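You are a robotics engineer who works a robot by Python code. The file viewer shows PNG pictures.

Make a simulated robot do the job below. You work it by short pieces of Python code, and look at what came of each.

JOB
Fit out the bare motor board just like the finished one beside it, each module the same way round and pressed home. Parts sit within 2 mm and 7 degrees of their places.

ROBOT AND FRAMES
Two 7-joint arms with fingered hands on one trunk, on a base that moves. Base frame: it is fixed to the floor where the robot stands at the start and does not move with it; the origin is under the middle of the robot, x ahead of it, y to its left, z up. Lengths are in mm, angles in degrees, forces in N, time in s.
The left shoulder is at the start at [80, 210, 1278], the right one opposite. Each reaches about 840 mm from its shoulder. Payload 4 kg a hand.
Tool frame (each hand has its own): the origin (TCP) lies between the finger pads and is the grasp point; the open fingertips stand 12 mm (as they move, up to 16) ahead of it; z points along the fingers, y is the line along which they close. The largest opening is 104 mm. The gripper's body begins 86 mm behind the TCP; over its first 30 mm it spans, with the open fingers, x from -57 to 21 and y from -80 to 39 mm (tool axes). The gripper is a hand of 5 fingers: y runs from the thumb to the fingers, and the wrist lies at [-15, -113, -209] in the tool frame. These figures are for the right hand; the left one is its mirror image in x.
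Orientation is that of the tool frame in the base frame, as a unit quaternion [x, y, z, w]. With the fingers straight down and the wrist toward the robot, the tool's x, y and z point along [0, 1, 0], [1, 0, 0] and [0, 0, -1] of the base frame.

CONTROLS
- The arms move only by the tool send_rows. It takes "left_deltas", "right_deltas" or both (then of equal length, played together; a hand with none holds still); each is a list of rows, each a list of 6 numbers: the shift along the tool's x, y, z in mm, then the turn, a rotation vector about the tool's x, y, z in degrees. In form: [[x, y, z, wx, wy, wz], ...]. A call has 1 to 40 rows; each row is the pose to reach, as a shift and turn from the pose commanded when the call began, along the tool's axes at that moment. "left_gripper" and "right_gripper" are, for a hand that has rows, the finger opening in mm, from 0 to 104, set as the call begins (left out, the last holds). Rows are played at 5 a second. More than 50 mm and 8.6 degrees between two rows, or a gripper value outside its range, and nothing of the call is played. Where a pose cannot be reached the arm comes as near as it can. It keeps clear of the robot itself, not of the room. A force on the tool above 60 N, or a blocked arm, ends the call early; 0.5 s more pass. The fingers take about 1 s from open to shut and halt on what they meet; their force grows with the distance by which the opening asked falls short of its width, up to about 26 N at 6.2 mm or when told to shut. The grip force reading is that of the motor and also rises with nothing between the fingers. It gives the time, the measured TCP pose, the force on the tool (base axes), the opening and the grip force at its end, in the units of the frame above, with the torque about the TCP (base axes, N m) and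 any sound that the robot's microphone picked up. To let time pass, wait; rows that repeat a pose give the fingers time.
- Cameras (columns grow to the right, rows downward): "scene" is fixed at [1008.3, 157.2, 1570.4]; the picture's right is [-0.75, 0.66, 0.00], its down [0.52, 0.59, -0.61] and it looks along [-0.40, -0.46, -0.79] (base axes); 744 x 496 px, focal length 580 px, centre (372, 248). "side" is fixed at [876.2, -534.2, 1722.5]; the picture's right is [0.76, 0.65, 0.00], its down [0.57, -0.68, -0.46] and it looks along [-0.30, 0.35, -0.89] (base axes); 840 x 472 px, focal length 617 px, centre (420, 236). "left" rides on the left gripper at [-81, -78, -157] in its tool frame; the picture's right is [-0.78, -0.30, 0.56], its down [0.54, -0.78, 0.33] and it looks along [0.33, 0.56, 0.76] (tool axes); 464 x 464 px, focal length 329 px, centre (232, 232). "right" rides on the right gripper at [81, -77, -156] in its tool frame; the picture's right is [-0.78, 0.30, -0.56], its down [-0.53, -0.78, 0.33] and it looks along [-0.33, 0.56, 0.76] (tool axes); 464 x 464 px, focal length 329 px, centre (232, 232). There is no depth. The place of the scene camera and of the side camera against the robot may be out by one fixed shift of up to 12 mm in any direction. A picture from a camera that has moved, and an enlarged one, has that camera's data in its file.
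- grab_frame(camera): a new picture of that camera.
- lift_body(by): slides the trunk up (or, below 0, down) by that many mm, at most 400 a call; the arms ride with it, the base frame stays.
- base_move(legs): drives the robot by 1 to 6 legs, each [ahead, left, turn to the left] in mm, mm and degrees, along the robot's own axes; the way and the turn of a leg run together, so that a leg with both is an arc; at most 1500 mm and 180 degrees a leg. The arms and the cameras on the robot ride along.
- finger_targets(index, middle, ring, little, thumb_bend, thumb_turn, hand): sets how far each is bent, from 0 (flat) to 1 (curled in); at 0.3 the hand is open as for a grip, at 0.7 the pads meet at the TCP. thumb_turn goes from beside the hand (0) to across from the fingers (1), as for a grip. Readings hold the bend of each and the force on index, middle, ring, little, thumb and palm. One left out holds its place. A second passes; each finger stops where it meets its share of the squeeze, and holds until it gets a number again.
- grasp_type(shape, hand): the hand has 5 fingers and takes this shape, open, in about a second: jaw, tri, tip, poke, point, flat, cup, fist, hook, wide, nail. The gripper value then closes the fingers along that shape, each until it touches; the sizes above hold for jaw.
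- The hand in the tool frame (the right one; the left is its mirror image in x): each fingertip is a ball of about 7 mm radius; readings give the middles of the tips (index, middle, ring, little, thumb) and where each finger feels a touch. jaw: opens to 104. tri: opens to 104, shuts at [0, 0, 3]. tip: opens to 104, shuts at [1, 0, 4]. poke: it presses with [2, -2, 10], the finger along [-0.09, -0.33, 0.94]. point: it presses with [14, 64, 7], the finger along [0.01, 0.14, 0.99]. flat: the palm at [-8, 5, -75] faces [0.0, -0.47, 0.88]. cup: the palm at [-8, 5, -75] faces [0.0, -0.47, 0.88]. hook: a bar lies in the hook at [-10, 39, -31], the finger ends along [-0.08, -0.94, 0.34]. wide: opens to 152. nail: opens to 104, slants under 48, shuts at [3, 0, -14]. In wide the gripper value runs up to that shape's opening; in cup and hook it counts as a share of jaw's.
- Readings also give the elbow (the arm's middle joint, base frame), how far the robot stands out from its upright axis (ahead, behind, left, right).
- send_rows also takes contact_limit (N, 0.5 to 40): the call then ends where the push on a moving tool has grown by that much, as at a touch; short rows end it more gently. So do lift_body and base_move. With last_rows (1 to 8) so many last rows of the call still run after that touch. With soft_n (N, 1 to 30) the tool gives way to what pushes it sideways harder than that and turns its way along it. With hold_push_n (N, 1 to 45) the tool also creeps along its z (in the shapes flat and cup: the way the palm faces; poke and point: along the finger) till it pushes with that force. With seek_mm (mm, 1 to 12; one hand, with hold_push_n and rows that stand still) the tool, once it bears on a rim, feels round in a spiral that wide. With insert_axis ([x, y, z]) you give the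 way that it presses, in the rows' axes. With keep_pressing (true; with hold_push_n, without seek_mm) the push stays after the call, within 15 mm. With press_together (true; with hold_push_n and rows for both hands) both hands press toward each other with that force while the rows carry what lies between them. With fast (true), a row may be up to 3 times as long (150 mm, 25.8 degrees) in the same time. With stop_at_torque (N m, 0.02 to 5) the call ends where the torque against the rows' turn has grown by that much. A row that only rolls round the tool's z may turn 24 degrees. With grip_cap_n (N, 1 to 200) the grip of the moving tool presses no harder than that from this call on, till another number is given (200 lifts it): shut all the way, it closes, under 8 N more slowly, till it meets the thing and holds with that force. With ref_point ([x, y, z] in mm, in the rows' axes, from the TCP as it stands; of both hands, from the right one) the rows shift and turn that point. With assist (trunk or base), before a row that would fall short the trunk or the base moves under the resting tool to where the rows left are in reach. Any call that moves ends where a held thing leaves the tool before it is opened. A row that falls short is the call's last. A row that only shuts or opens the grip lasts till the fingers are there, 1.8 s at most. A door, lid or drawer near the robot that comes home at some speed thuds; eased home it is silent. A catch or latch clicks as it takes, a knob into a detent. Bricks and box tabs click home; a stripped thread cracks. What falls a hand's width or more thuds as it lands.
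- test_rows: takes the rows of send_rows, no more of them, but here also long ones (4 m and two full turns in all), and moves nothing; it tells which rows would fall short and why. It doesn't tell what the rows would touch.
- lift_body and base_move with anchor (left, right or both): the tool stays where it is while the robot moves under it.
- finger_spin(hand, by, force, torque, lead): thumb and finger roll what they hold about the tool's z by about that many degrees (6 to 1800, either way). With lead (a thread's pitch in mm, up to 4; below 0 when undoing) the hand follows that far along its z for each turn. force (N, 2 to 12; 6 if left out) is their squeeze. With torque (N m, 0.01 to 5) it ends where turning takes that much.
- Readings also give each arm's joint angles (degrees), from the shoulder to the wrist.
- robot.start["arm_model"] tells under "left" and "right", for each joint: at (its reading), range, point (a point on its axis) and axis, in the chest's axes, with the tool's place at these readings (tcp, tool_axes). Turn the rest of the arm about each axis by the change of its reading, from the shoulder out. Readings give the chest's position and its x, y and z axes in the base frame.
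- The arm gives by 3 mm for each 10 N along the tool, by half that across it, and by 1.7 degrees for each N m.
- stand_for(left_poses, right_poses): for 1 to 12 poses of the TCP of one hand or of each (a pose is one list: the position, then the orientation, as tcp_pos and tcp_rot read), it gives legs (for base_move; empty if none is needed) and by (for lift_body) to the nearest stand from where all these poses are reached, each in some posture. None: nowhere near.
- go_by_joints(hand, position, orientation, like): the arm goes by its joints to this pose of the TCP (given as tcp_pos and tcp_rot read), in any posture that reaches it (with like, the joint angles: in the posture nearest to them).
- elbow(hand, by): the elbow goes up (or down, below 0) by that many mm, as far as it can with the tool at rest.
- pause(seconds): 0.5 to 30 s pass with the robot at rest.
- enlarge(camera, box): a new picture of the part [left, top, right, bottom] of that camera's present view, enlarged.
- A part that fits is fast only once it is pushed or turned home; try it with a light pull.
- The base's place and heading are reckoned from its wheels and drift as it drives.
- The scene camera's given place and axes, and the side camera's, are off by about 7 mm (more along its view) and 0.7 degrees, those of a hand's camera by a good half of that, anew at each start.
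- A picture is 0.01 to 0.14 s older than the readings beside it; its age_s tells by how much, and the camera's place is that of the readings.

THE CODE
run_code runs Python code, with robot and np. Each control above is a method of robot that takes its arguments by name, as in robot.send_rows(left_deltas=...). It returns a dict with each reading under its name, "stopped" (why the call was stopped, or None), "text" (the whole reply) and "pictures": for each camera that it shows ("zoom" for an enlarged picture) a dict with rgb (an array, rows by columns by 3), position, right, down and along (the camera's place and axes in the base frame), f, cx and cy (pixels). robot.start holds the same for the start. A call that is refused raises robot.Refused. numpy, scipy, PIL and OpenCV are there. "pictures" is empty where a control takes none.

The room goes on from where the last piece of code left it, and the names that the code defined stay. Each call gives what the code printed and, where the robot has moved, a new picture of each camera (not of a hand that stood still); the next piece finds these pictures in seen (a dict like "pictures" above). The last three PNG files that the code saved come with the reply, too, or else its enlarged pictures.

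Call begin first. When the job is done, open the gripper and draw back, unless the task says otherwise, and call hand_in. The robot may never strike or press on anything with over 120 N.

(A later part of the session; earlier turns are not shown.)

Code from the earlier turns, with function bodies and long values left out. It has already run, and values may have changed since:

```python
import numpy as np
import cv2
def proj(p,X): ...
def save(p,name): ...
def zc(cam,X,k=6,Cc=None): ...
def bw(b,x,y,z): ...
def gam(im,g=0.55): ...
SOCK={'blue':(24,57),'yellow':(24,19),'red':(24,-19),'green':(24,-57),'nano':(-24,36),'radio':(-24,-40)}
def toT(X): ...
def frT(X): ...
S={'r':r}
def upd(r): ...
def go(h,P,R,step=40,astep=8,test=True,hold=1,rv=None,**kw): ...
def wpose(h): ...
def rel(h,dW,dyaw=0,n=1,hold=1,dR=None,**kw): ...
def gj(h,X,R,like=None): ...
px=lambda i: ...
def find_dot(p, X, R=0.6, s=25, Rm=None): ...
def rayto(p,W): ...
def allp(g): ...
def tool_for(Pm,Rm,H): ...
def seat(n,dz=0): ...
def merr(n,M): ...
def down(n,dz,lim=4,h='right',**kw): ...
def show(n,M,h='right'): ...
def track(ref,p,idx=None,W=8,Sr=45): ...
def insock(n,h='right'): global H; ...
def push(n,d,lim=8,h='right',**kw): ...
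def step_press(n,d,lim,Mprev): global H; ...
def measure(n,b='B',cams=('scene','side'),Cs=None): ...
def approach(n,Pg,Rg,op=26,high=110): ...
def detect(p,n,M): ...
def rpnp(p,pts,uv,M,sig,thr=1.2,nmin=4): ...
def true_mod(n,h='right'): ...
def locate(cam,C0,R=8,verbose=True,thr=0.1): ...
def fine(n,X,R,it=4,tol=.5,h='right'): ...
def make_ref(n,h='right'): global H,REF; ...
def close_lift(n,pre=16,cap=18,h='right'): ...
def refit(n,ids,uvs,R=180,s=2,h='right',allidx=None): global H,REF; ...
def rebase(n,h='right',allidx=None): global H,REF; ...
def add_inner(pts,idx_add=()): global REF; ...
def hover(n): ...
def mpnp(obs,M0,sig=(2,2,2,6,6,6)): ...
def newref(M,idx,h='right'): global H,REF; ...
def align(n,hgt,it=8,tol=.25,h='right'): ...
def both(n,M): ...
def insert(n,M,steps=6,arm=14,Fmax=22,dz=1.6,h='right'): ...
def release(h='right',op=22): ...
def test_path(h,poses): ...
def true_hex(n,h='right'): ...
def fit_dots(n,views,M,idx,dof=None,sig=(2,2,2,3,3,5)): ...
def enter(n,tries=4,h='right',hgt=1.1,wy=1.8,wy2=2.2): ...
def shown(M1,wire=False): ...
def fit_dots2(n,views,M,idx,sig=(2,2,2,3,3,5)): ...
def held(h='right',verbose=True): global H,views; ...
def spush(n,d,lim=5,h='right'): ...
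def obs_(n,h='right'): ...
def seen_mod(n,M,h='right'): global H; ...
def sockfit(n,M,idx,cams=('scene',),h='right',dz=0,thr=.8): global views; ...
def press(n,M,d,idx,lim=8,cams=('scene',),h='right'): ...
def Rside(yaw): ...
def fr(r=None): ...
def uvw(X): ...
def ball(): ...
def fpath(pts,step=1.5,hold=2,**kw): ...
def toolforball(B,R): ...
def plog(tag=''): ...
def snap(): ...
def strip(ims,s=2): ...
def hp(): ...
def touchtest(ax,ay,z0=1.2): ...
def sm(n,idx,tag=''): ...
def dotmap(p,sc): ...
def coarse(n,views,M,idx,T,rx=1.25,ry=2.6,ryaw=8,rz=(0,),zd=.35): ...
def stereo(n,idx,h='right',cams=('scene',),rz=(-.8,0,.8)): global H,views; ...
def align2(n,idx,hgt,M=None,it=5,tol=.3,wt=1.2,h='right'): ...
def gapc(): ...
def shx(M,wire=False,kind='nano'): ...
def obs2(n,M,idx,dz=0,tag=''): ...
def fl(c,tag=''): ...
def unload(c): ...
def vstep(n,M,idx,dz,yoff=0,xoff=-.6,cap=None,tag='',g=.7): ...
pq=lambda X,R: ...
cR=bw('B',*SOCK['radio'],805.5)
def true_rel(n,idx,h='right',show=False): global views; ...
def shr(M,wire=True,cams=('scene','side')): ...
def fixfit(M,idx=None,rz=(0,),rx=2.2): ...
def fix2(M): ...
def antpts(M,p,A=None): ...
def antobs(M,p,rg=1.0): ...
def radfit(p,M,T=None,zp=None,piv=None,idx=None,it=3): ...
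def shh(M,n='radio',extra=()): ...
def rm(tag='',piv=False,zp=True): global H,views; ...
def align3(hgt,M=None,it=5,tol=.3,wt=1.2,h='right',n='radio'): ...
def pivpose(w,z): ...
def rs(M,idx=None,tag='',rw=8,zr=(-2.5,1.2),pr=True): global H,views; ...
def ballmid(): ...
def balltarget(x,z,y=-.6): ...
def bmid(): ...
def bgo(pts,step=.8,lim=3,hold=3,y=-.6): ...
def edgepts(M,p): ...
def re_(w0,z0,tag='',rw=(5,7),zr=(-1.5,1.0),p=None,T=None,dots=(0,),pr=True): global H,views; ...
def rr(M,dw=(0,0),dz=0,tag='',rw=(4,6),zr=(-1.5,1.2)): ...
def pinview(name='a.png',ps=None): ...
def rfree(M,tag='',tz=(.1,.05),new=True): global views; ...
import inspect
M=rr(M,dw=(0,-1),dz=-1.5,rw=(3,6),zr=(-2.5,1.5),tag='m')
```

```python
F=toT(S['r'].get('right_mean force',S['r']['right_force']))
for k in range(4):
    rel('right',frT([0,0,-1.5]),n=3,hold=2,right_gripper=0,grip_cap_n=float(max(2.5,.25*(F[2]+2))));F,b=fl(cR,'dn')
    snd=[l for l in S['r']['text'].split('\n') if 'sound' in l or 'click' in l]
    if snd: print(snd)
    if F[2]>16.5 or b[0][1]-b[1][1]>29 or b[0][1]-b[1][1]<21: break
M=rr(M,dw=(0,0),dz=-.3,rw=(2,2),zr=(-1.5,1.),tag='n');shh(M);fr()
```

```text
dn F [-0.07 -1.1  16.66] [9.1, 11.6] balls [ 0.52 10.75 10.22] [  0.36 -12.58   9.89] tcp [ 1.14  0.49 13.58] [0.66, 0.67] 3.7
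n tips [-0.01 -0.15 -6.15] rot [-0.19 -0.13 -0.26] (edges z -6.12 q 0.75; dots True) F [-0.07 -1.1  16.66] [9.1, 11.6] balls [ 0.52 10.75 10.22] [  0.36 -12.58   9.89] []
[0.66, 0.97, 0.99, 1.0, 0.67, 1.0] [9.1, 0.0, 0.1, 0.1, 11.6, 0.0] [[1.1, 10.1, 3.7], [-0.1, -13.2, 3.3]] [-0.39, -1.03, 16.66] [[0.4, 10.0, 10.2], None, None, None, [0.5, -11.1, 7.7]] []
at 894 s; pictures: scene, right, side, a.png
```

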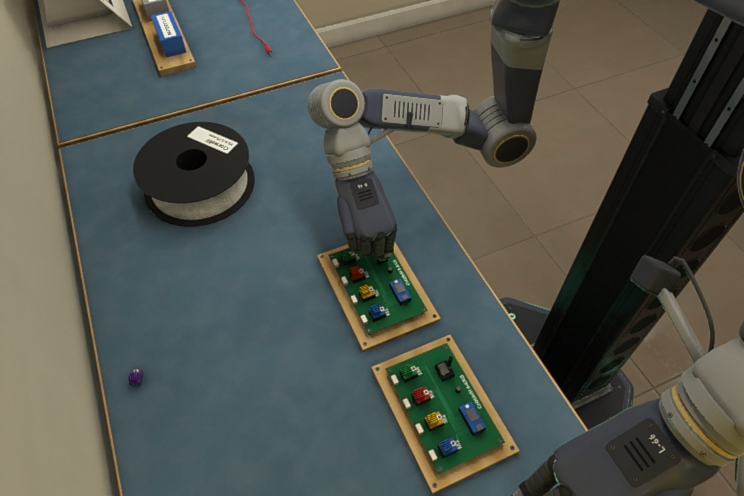

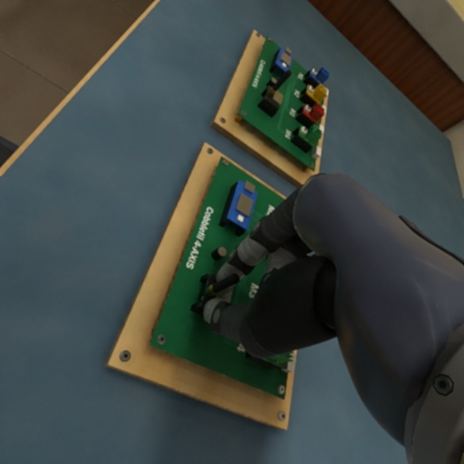

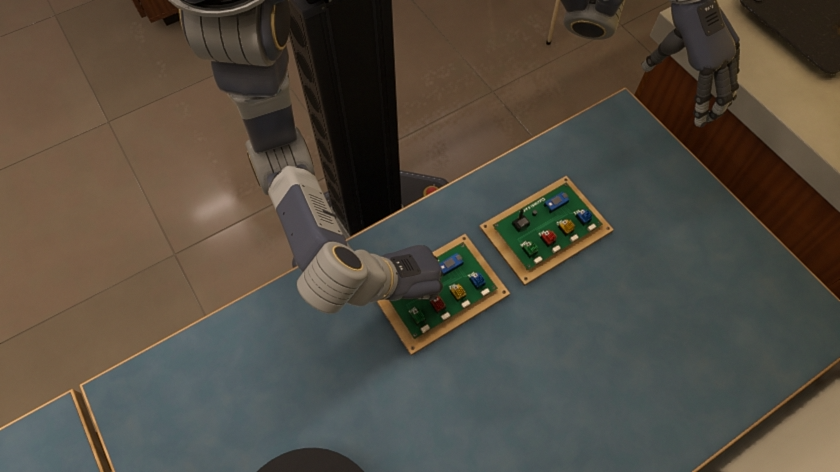

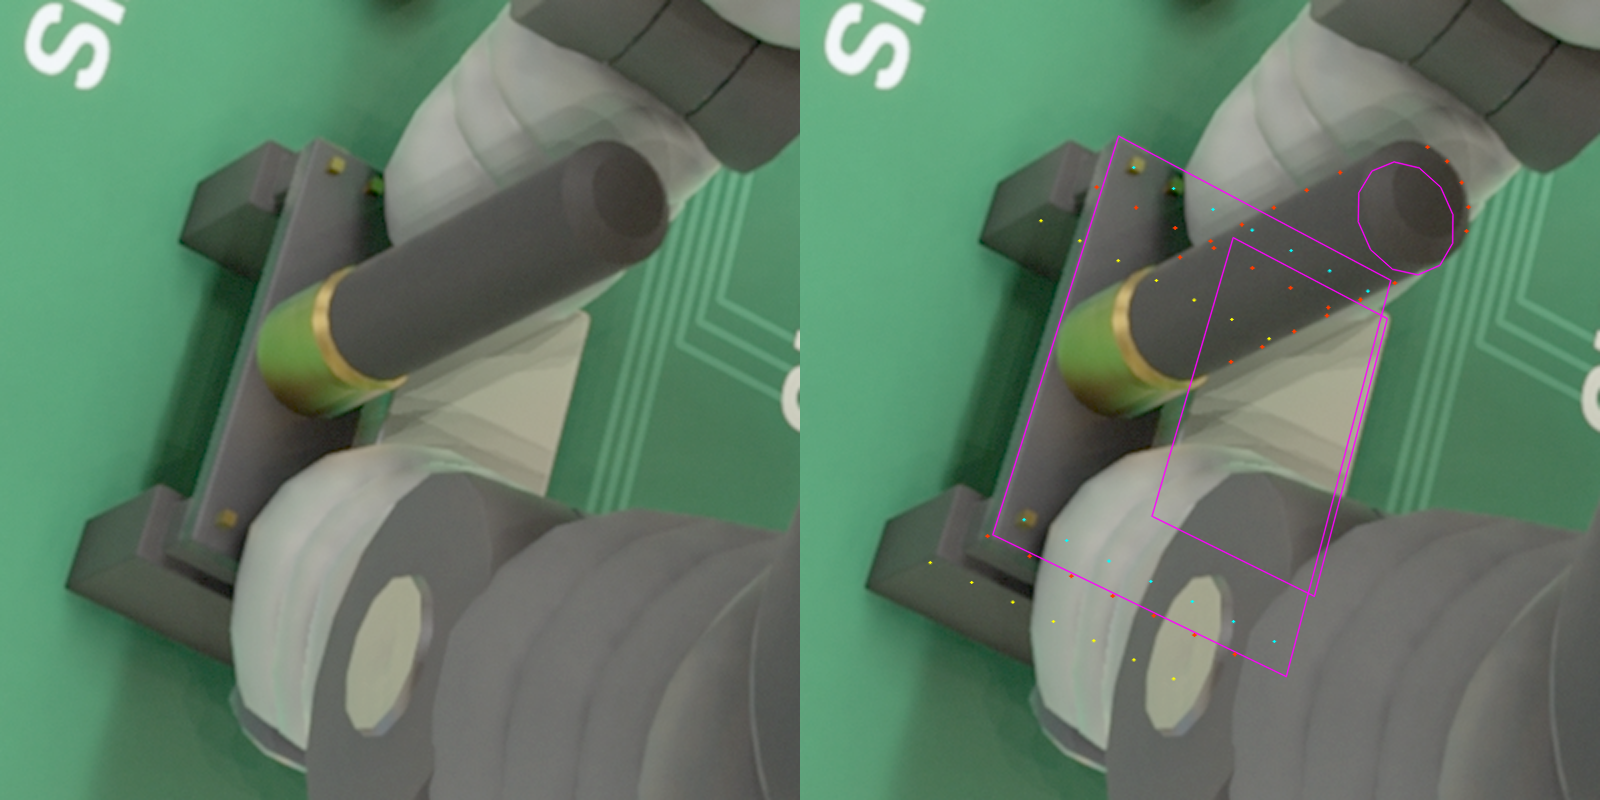

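```python
unload(cR);fr()
M=rr(M,dw=(0,0),dz=0,rw=(2,2),zr=(-1.5,1.),tag='o');shh(M)
```

```text
up F [-0.4  -1.03  8.96] [4.1, 8.3] balls [ 1.39 10.89 10.02] [  0.57 -13.51   9.92] tcp [ 1.36 -0.43 13.59] [0.66, 0.67] 2.7
frozen F [ 0.02 -0.9   8.1 ] [6.3, 5.5] balls [ 1.01 11.17 10.04] [  0.21 -13.23   9.91] tcp [ 1.   -0.16 13.59] [0.66, 0.66] 5.8
up F [ 0.54 -0.04  2.2 ] [1.3, 2.8] balls [ 0.64 10.96  9.95] [ -0.05 -13.56  10.55] tcp [ 0.75 -0.48 14.21] [0.65, 0.66] 1.8
STOPPED: stopped in row 4 (right hand): the held thing left the tool; the commanded pose is now the measured one
up F [ 0.22 -0.04  1.1 ] [0.3, 0.4] balls [-0.64  9.79 11.72] [  0.34 -12.05  12.83] tcp [ 0.87 -0.46 16.66] [0.65, 0.67] 0.8
STOPPED: stopped in row 3 (right hand): the held thing left the tool; the commanded pose is now the measured one
up F [0.31 1.35 0.3 ] [0.4, 0.1] balls [ 0.23 10.13 12.54] [  1.21 -11.71  13.64] tcp [ 1.74 -0.12 17.48] [0.66, 0.67] 0.2
up F [0.1  0.03 1.2 ] [0.1, 0.0] balls [ 1.18  8.46 16.75] [  1.07 -11.41  17.96] tcp [ 2.03 -0.43 20.95] [0.66, 0.67] 0.0
up F [ 0.15 -0.48 -0.6 ] [0.0, 0.0] balls [ 1.03  8.22 19.65] [  0.93 -11.65  20.84] tcp [ 1.88 -0.67 23.85] [0.66, 0.67] 0.0
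[0.66, 0.97, 0.98, 0.99, 0.67, 1.0] [0.0, 0.1, 0.0, 0.1, 0.0, 0.0] [[1.2, 8.7, 4.5], [0.2, -11.1, 2.7]] [0.0, -0.5, -0.6] None []
o tips [ 0.03 -0.12 -6.27] rot [-0.44 -0.09 -0.03] (edges z -5.80 q 0.60; dots True) F [ 0.15 -0.48 -0.6 ] [0.0, 0.0] balls [ 1.03  8.22 19.64] [  0.93 -11.65  20.84] []
at 902 s; pictures: scene, right, side, a.png
```

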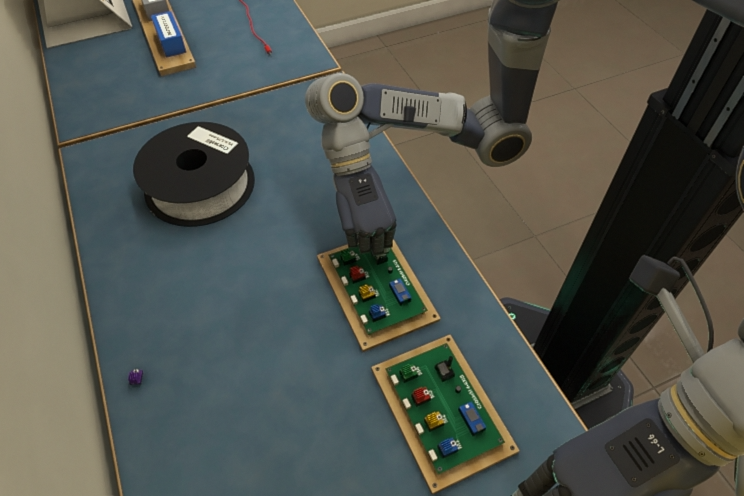

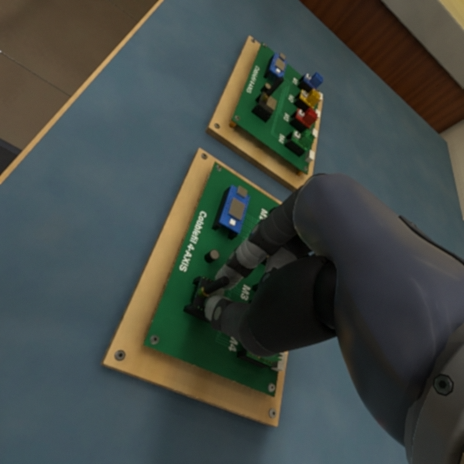

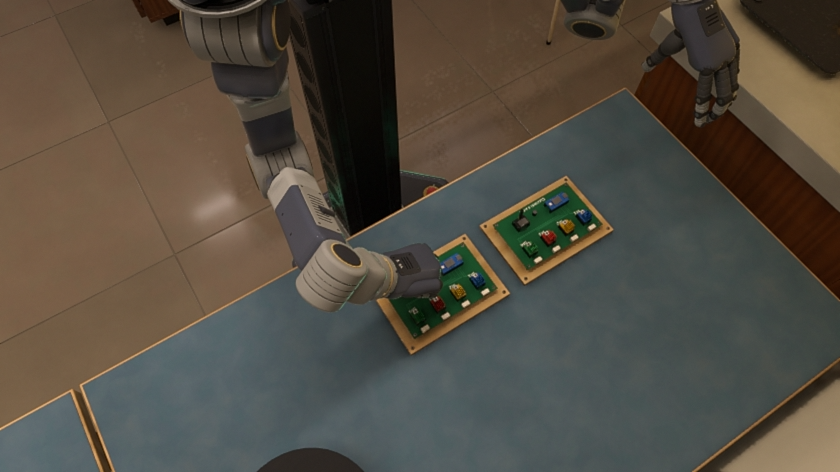

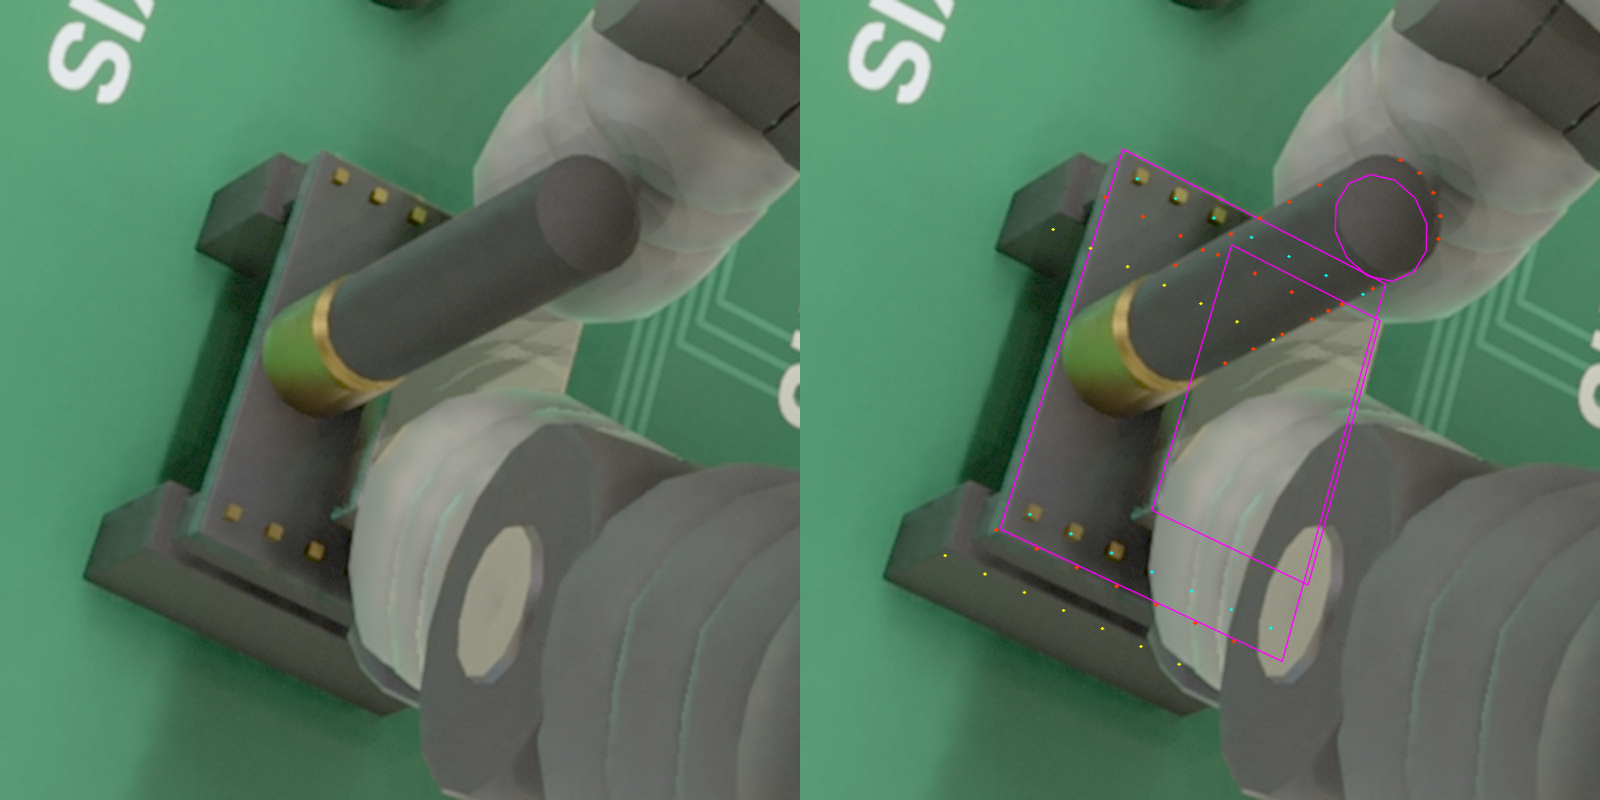

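```python
rel('right',frT([6,0,6]),n=3,hold=0,contact_limit=4);fl(cR,'a')
rel('right',frT([4,0,40]),n=5,hold=0);fl(cR,'b')
rel('right',frT([0,0,70]),n=4,hold=1);fl(cR,'c')
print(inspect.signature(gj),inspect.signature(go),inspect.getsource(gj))
print(S['r']['right_joints'] if 'right_joints' in S['r'] else [k for k in S['r'].keys()])
```

```text
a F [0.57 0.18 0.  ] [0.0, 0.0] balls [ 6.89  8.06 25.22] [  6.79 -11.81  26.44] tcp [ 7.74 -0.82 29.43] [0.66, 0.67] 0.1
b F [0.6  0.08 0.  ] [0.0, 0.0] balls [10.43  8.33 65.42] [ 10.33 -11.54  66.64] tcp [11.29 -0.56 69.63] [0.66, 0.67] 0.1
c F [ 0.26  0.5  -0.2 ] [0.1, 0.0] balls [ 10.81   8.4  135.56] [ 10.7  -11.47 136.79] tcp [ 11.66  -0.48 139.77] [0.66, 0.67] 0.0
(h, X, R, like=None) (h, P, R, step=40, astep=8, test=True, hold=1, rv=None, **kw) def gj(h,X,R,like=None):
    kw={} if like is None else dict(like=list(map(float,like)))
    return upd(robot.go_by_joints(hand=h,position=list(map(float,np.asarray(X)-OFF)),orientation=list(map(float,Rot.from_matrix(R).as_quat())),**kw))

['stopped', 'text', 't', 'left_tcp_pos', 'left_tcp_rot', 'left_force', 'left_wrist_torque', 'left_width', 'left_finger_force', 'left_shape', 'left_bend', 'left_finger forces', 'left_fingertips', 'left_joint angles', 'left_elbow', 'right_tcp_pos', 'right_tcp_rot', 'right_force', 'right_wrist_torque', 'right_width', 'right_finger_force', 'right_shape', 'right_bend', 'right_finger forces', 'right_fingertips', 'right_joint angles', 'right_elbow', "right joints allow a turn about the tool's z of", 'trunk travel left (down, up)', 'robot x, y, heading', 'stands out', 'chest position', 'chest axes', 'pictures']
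at 905 s; pictures: scene, right, side, 8827_zoom.png, 8828_zoom.png, 8829_zoom.png
```

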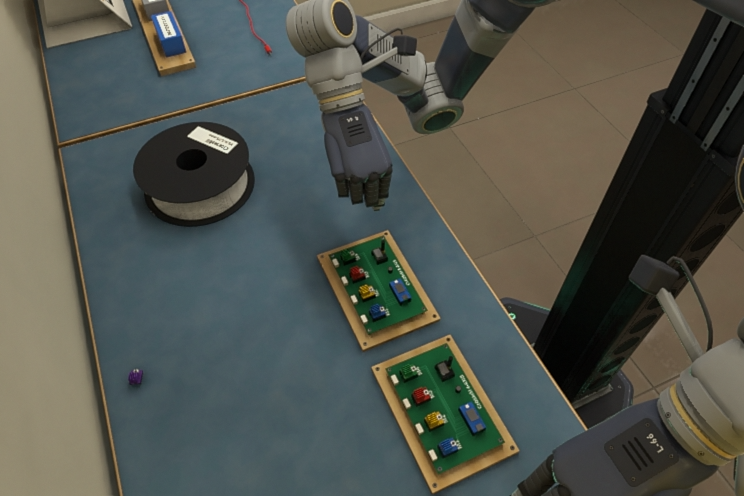

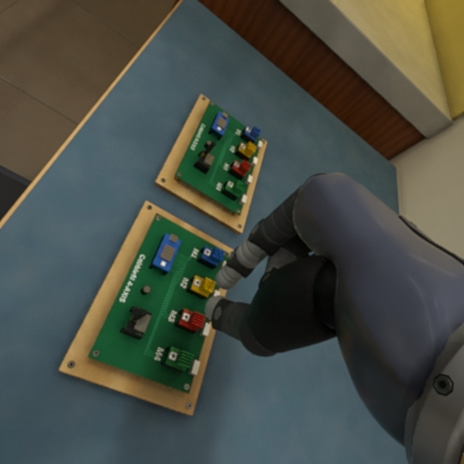

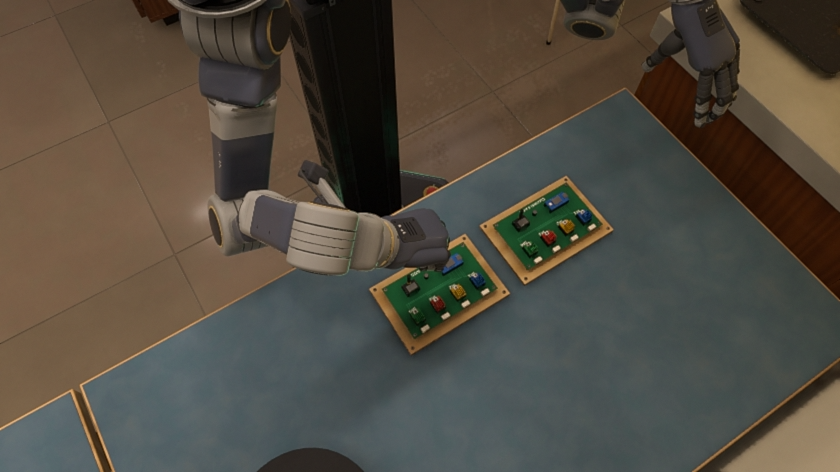

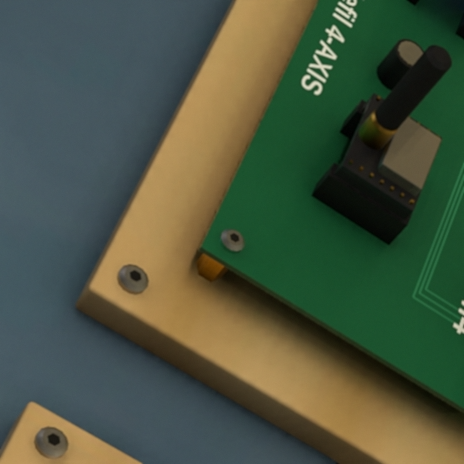

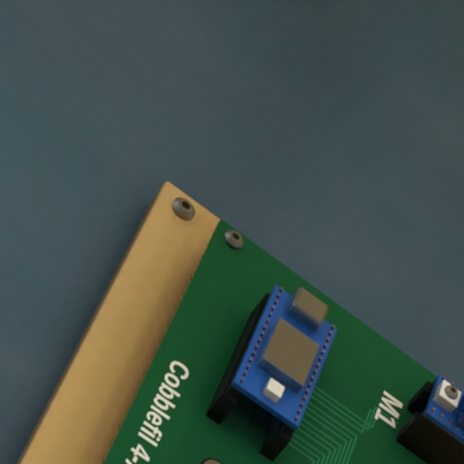

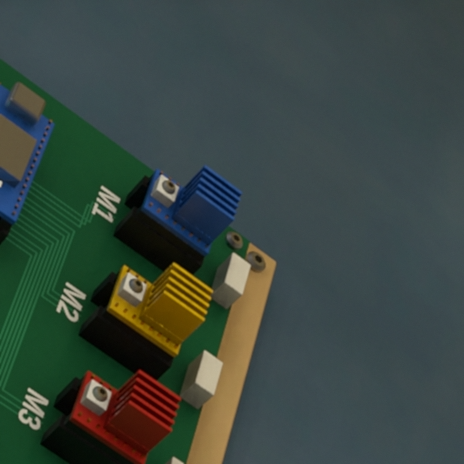

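```python
rel('right',frT([0,-130,40]),n=5,hold=1,right_gripper=60,grip_cap_n=200)
upd(robot.grasp_type(shape='jaw',hand='right'))
rel('right',[0,0,0],n=1,hold=4,right_gripper=104)
print(SOCK.keys())
res={}
for n in SOCK:
    for b in 'BF':
        res[n,b]=measure(n,b)
rows=[]
for cam in ('scene','side'):
    ims=[]
    for b in 'BF':
        p=zc(cam,bw(b,0,0,805),k=4);ims.append(cv2.resize(gam(p['rgb'],.7),(840,520),interpolation=cv2.INTER_CUBIC))
    rows.append(np.hstack(ims))
save(np.vstack(rows),'a.png')
```

```text
dict_keys(['blue', 'yellow', 'red', 'green', 'nano', 'radio'])
B blue: edges d [-0.02  0.08  0.2 ] rot [-0.98 -0.14 -0.98] pot [-0.41  0.22 -0.04] (0.00)
F blue: edges d [ 0.17  0.25 -0.08] rot [1.48 1.69 0.76] pot [0.   0.06 0.  ] (0.02)
B yellow: edges d [ 0.23 -0.13 -0.39] rot [-0.98  1.41 -0.82] pot [-0.01 -0.   -0.48] (0.01)
F yellow: edges d [ 0.25 -0.05  0.09] rot [-0.33  1.03 -0.21] pot [ 0.    0.02 -0.02] (0.01)
B red: edges d [-0.16 -0.2  -0.98] rot [-2.43  4.5  -0.09] pot [-0.11 -0.02 -0.39] (0.01)
F red: edges d [0.2  0.05 0.19] rot [0.53 0.87 0.26] pot [ 0.   -0.02 -0.03] (0.01)
B green: edges d [ 0.02 -0.09 -0.42] rot [-0.42  1.54 -0.07] pot [-0.1  -0.07 -0.38] (0.01)
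F green: edges d [ 0.18  0.01 -0.1 ] rot [0.5  1.3  0.23] pot [ 0.01 -0.06 -0.03] (0.00)
B nano: edges d [ 0.06  0.19 -0.19] rot [ 1.24  2.05 -0.3 ]
F nano: edges d [0.02 0.02 0.12] rot [ 0.42  1.91 -0.18]
B radio: edges d [ 0.01  0.   -0.55] rot [-0.5  -2.27 -0.22]
F radio: edges d [-0.03 -0.06 -0.14] rot [ 0.11 -2.14 -0.  ]
at 913 s; pictures: scene, right, side, a.png
```

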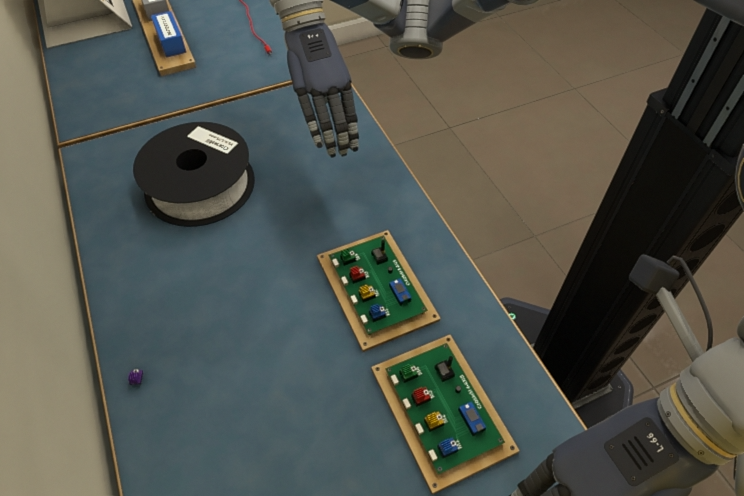

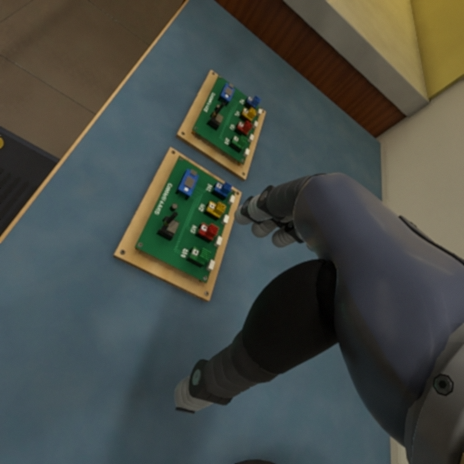

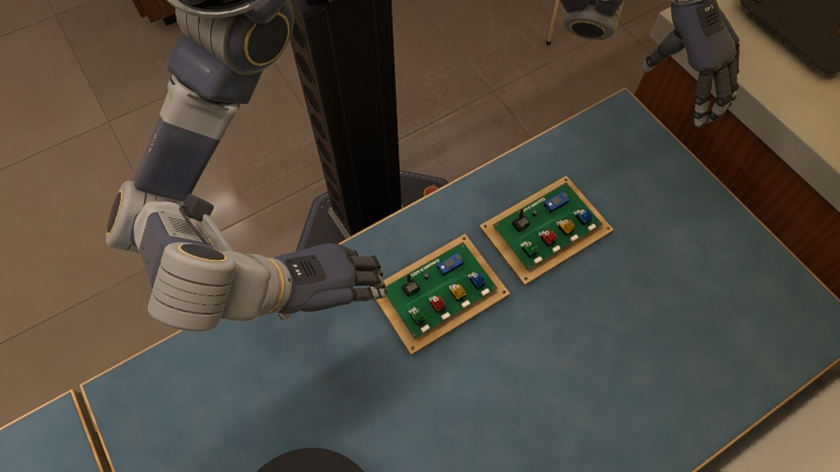

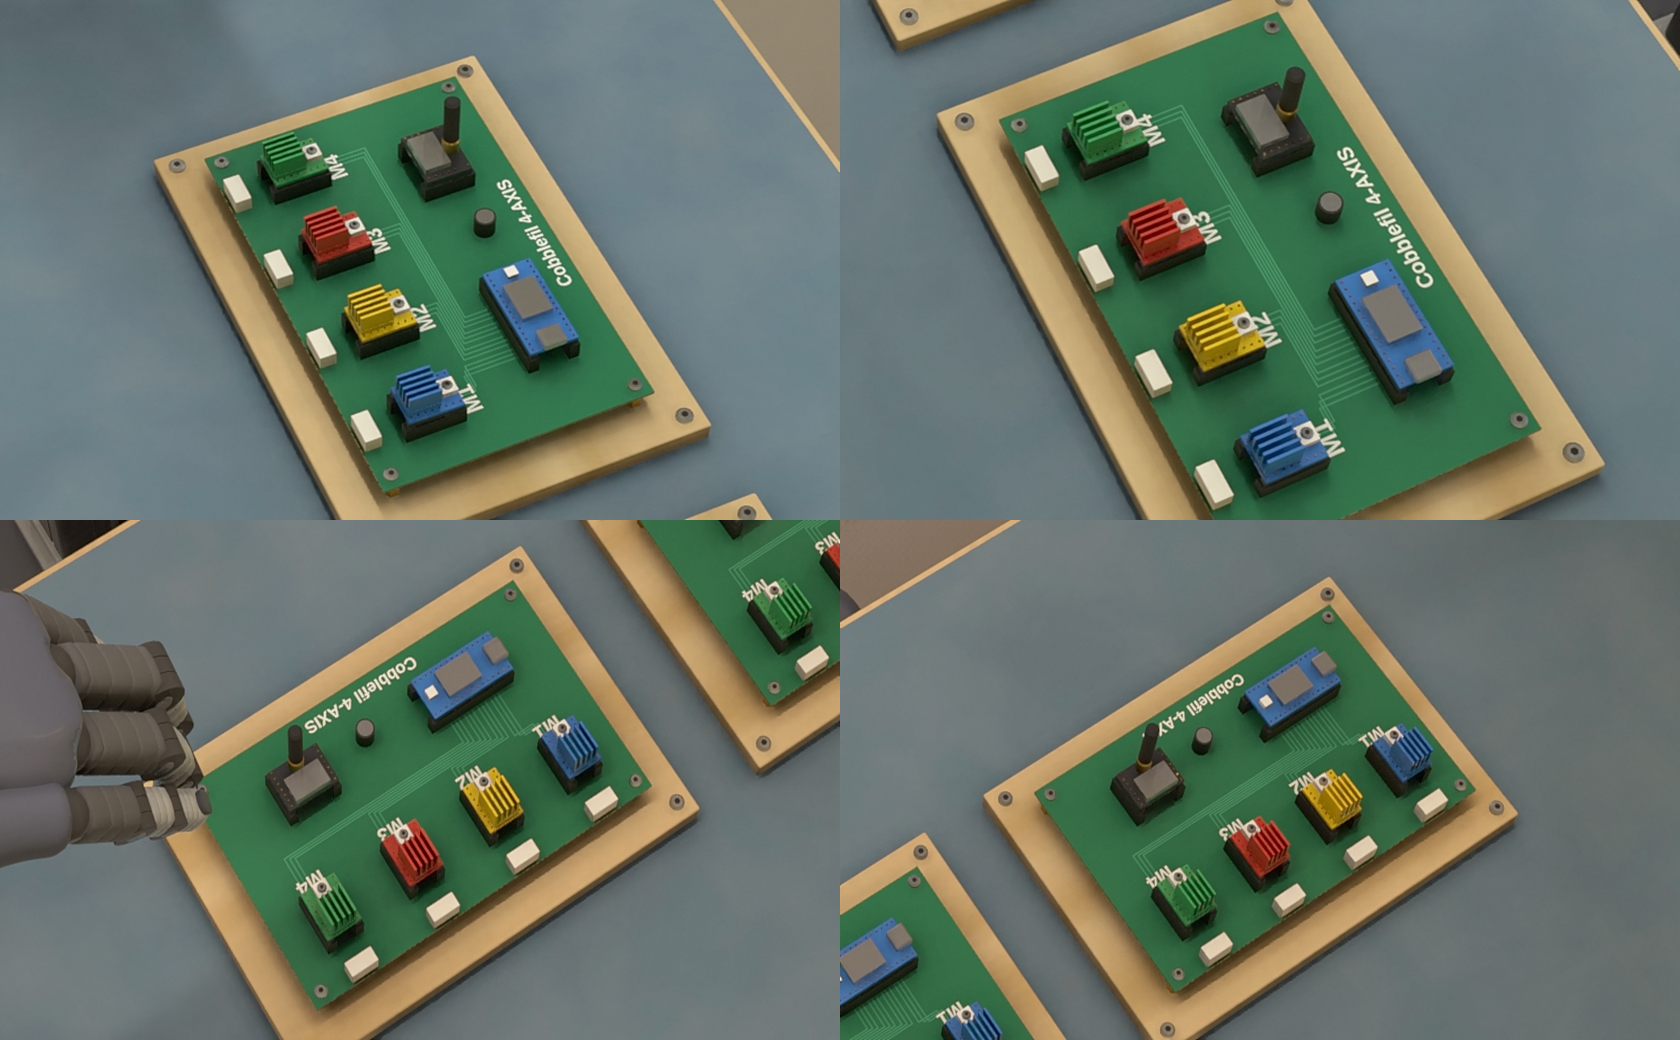

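```python
rel('right',frT([-40,-70,50]),n=4,hold=2)
upd(robot.pause(seconds=3))
rows=[]
for cam in ('scene','side'):
    for b in 'BF':
        ims=[]
        for n in SOCK:
            X=bw(b,*SOCK[n],810);p=zc(cam,X);R=int(p['f']/np.linalg.norm(X-p['position'])*30)
            c=proj(p,X).astype(int);im=cv2.copyMakeBorder(gam(p['rgb'],.6),200,200,200,200,cv2.BORDER_CONSTANT)
            ims.append(cv2.resize(im[c[1]+200-R:c[1]+200+R,c[0]+200-R:c[0]+200+R],(290,290),interpolation=cv2.INTER_CUBIC))
        rows.append(np.hstack(ims))
save(np.vstack(rows),'a.png')
rows=[]
for cam in ('scene','side'):
    a=robot.start['pictures'][cam]['rgb'];b=robot.grab_frame(camera=cam)['pictures'][cam]['rgb']
    rows.append(cv2.resize(np.hstack([a,b]),(1600,int(1600*a.shape[0]/a.shape[1]/2))))
save(np.vstack(rows),'b.png')
for n in SOCK: measure(n,'B')
r=S['r'];print(r['left_width'],r['right_width'],toT(wpose('right')[0]),toT(wpose('left')[0]))
```

```text
B blue: edges d [-0.03  0.06  0.17] rot [-0.99 -0.04 -1.04] pot [-0.41  0.22 -0.03] (0.00)
B yellow: edges d [ 0.22 -0.13 -0.39] rot [-0.97  1.45 -0.79] pot [-0.01  0.   -0.48] (0.01)
B red: edges d [-0.18 -0.2  -0.99] rot [-2.43  4.42 -0.05] pot [-0.11 -0.03 -0.39] (0.01)
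B green: edges d [ 0.   -0.08 -0.4 ] rot [-0.42  1.38 -0.11] pot [-0.09 -0.06 -0.37] (0.01)
B nano: edges d [ 0.06  0.19 -0.2 ] rot [ 1.17  2.05 -0.27]
B radio: edges d [ 0.01  0.   -0.55] rot [-0.5  -2.3  -0.25]
103.7 96.5 [ 645.1  -264.73 1034.6 ] [ 695.17  380.82 1018.9 ]
at 925 s; pictures: scene, right, side, a.png, b.png
```

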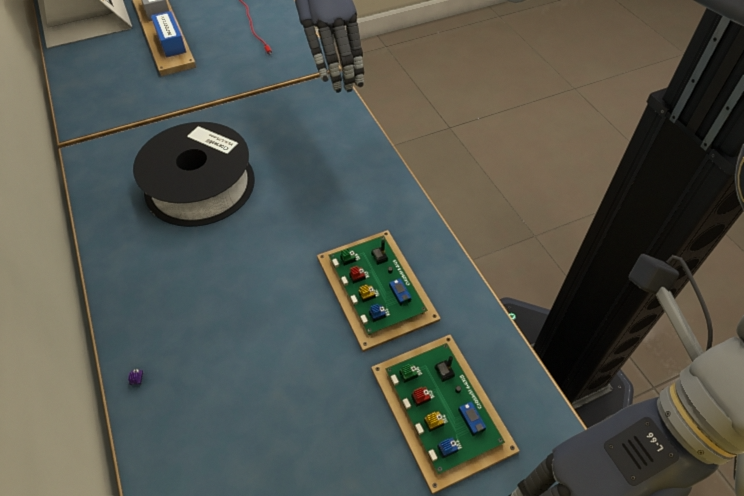

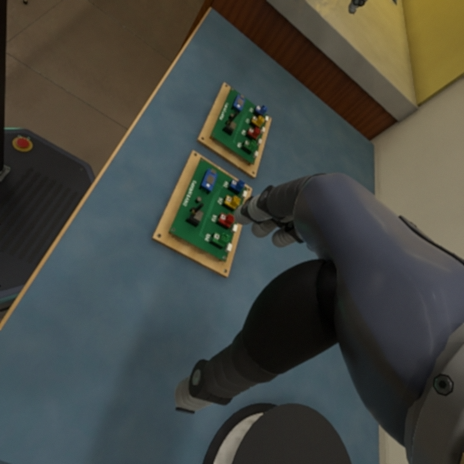

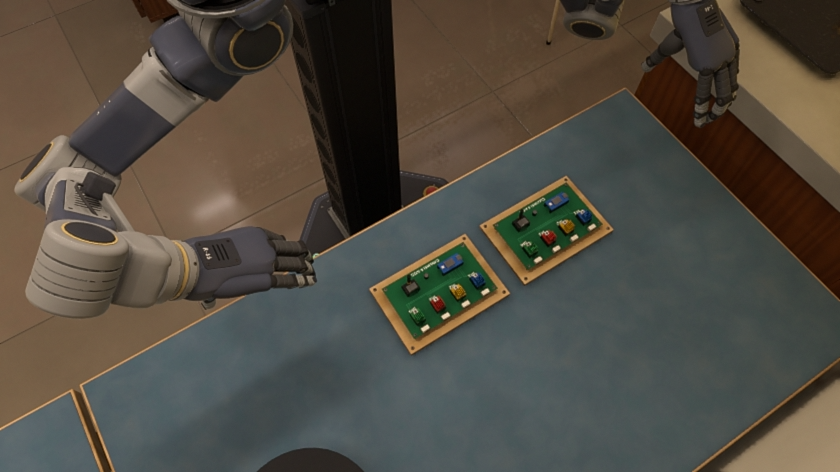

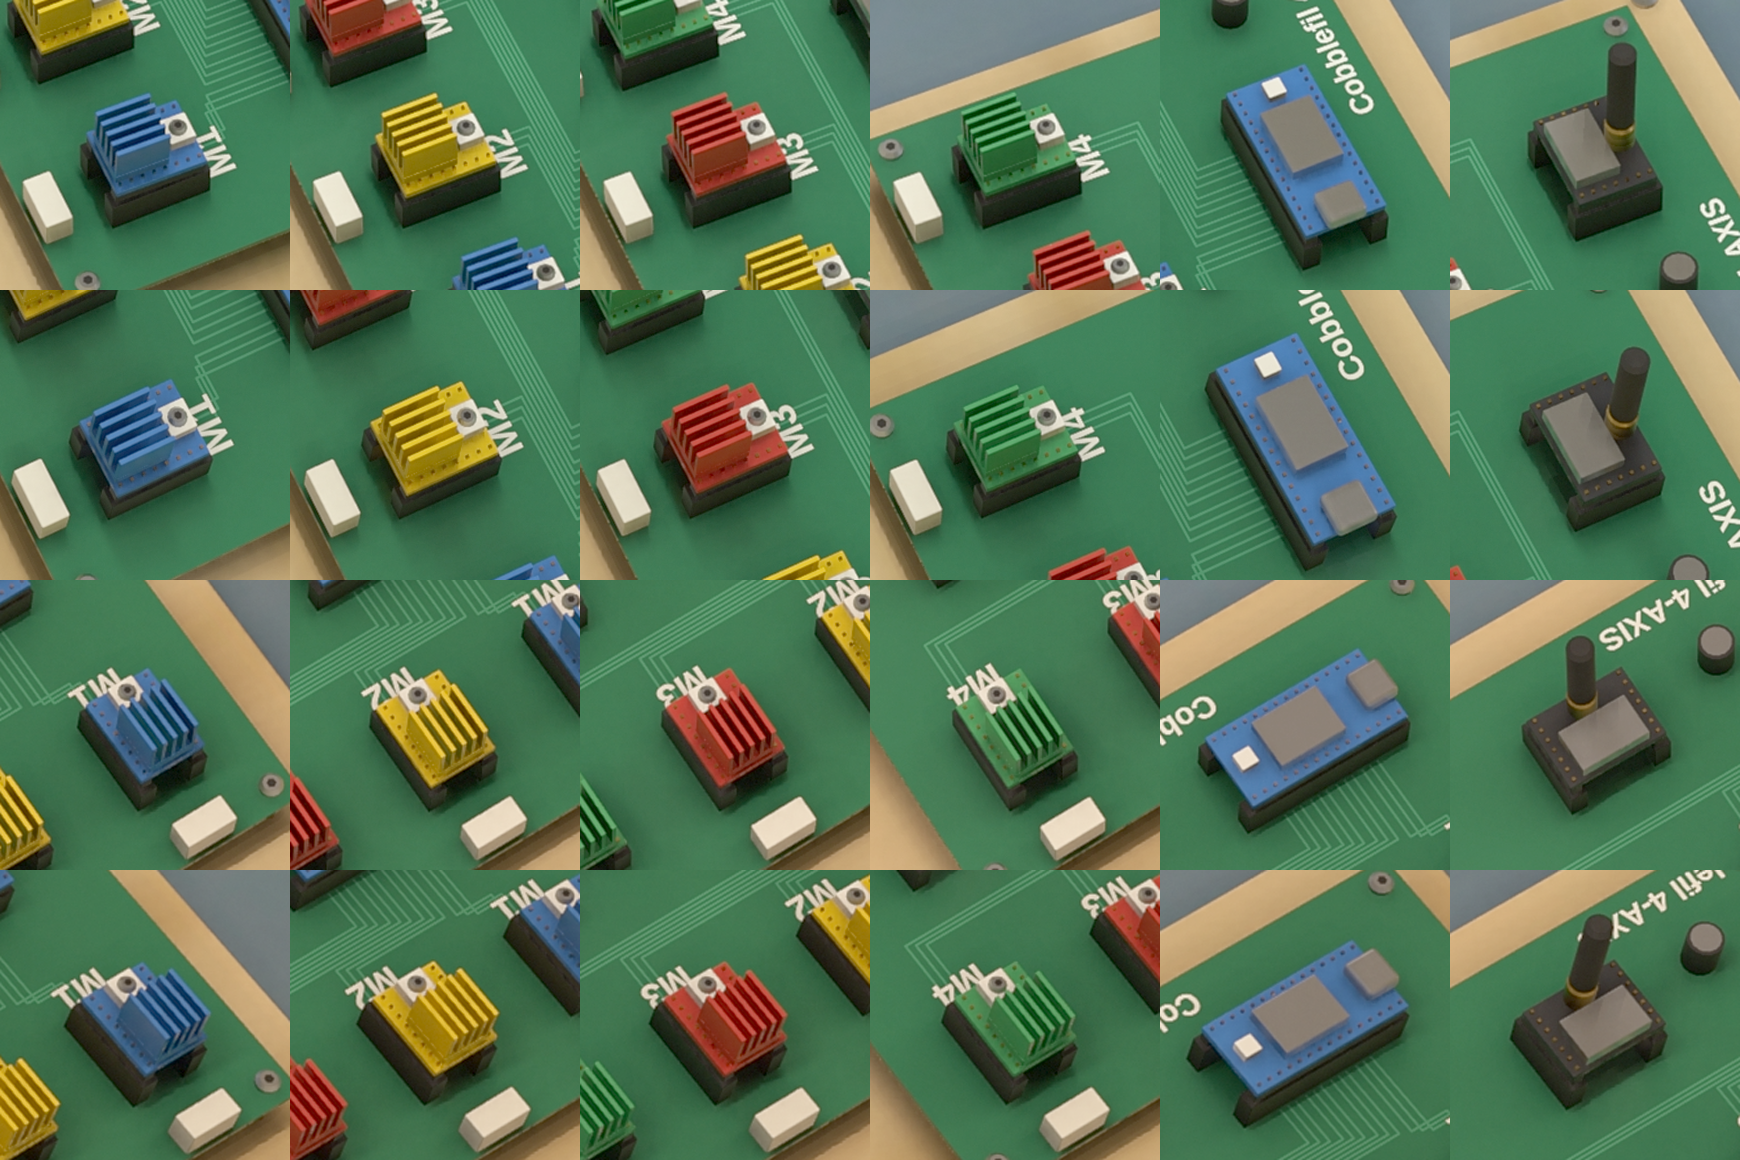

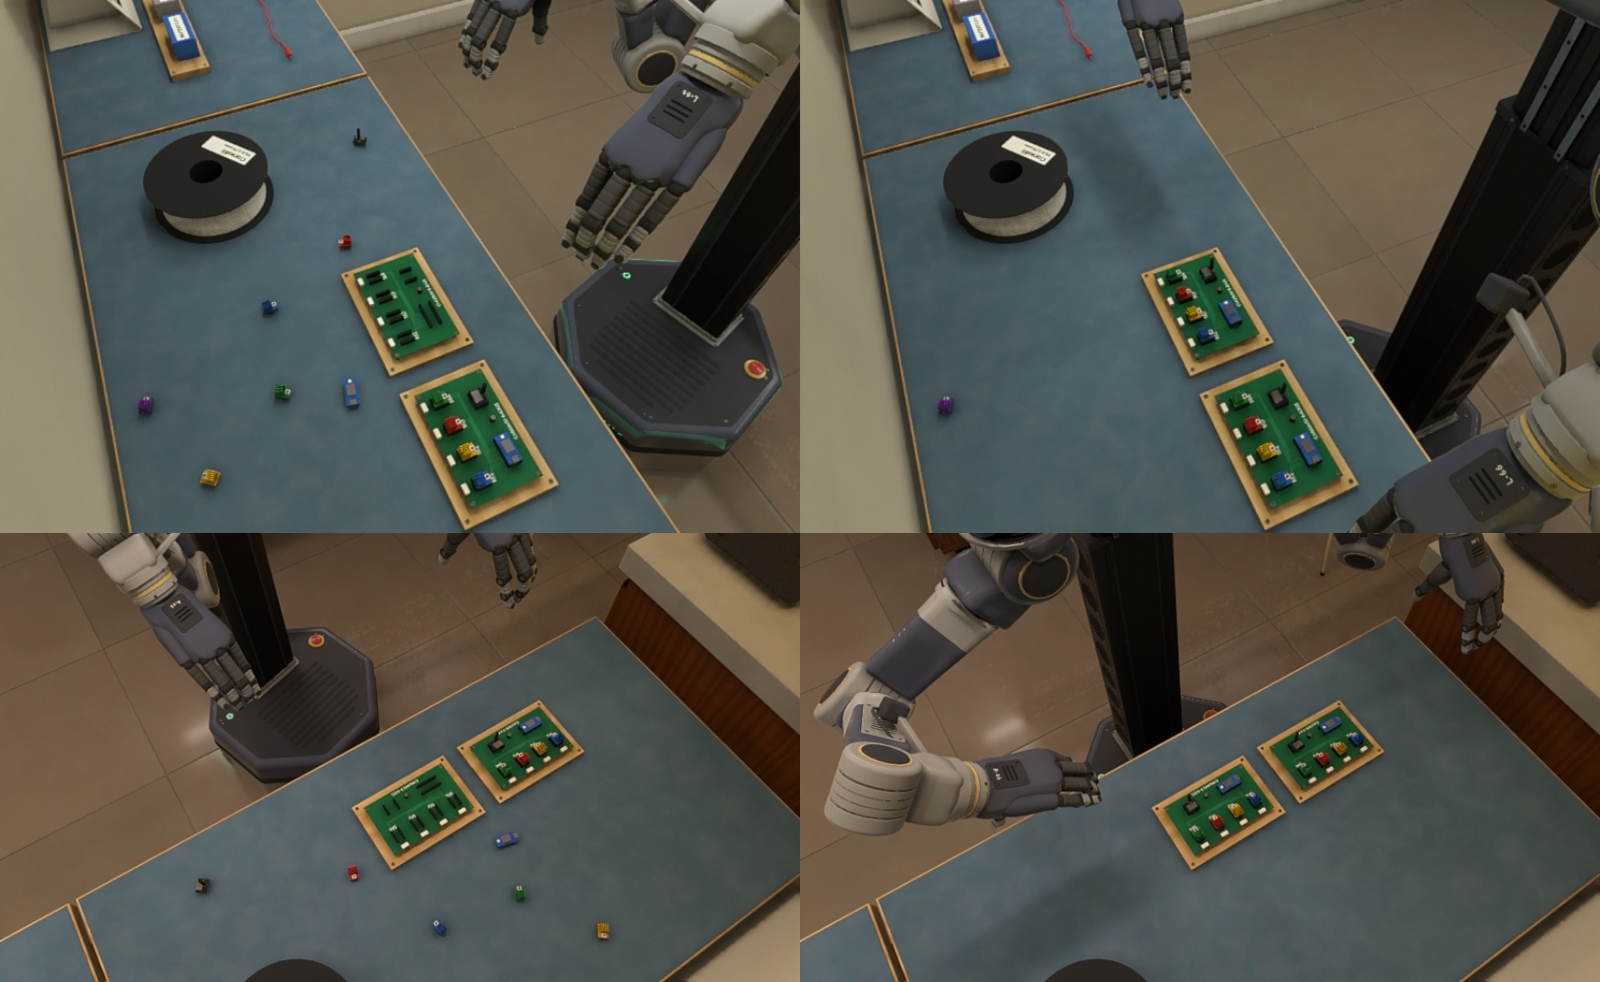

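Request:
hand_in()

```text
Handed in.
```

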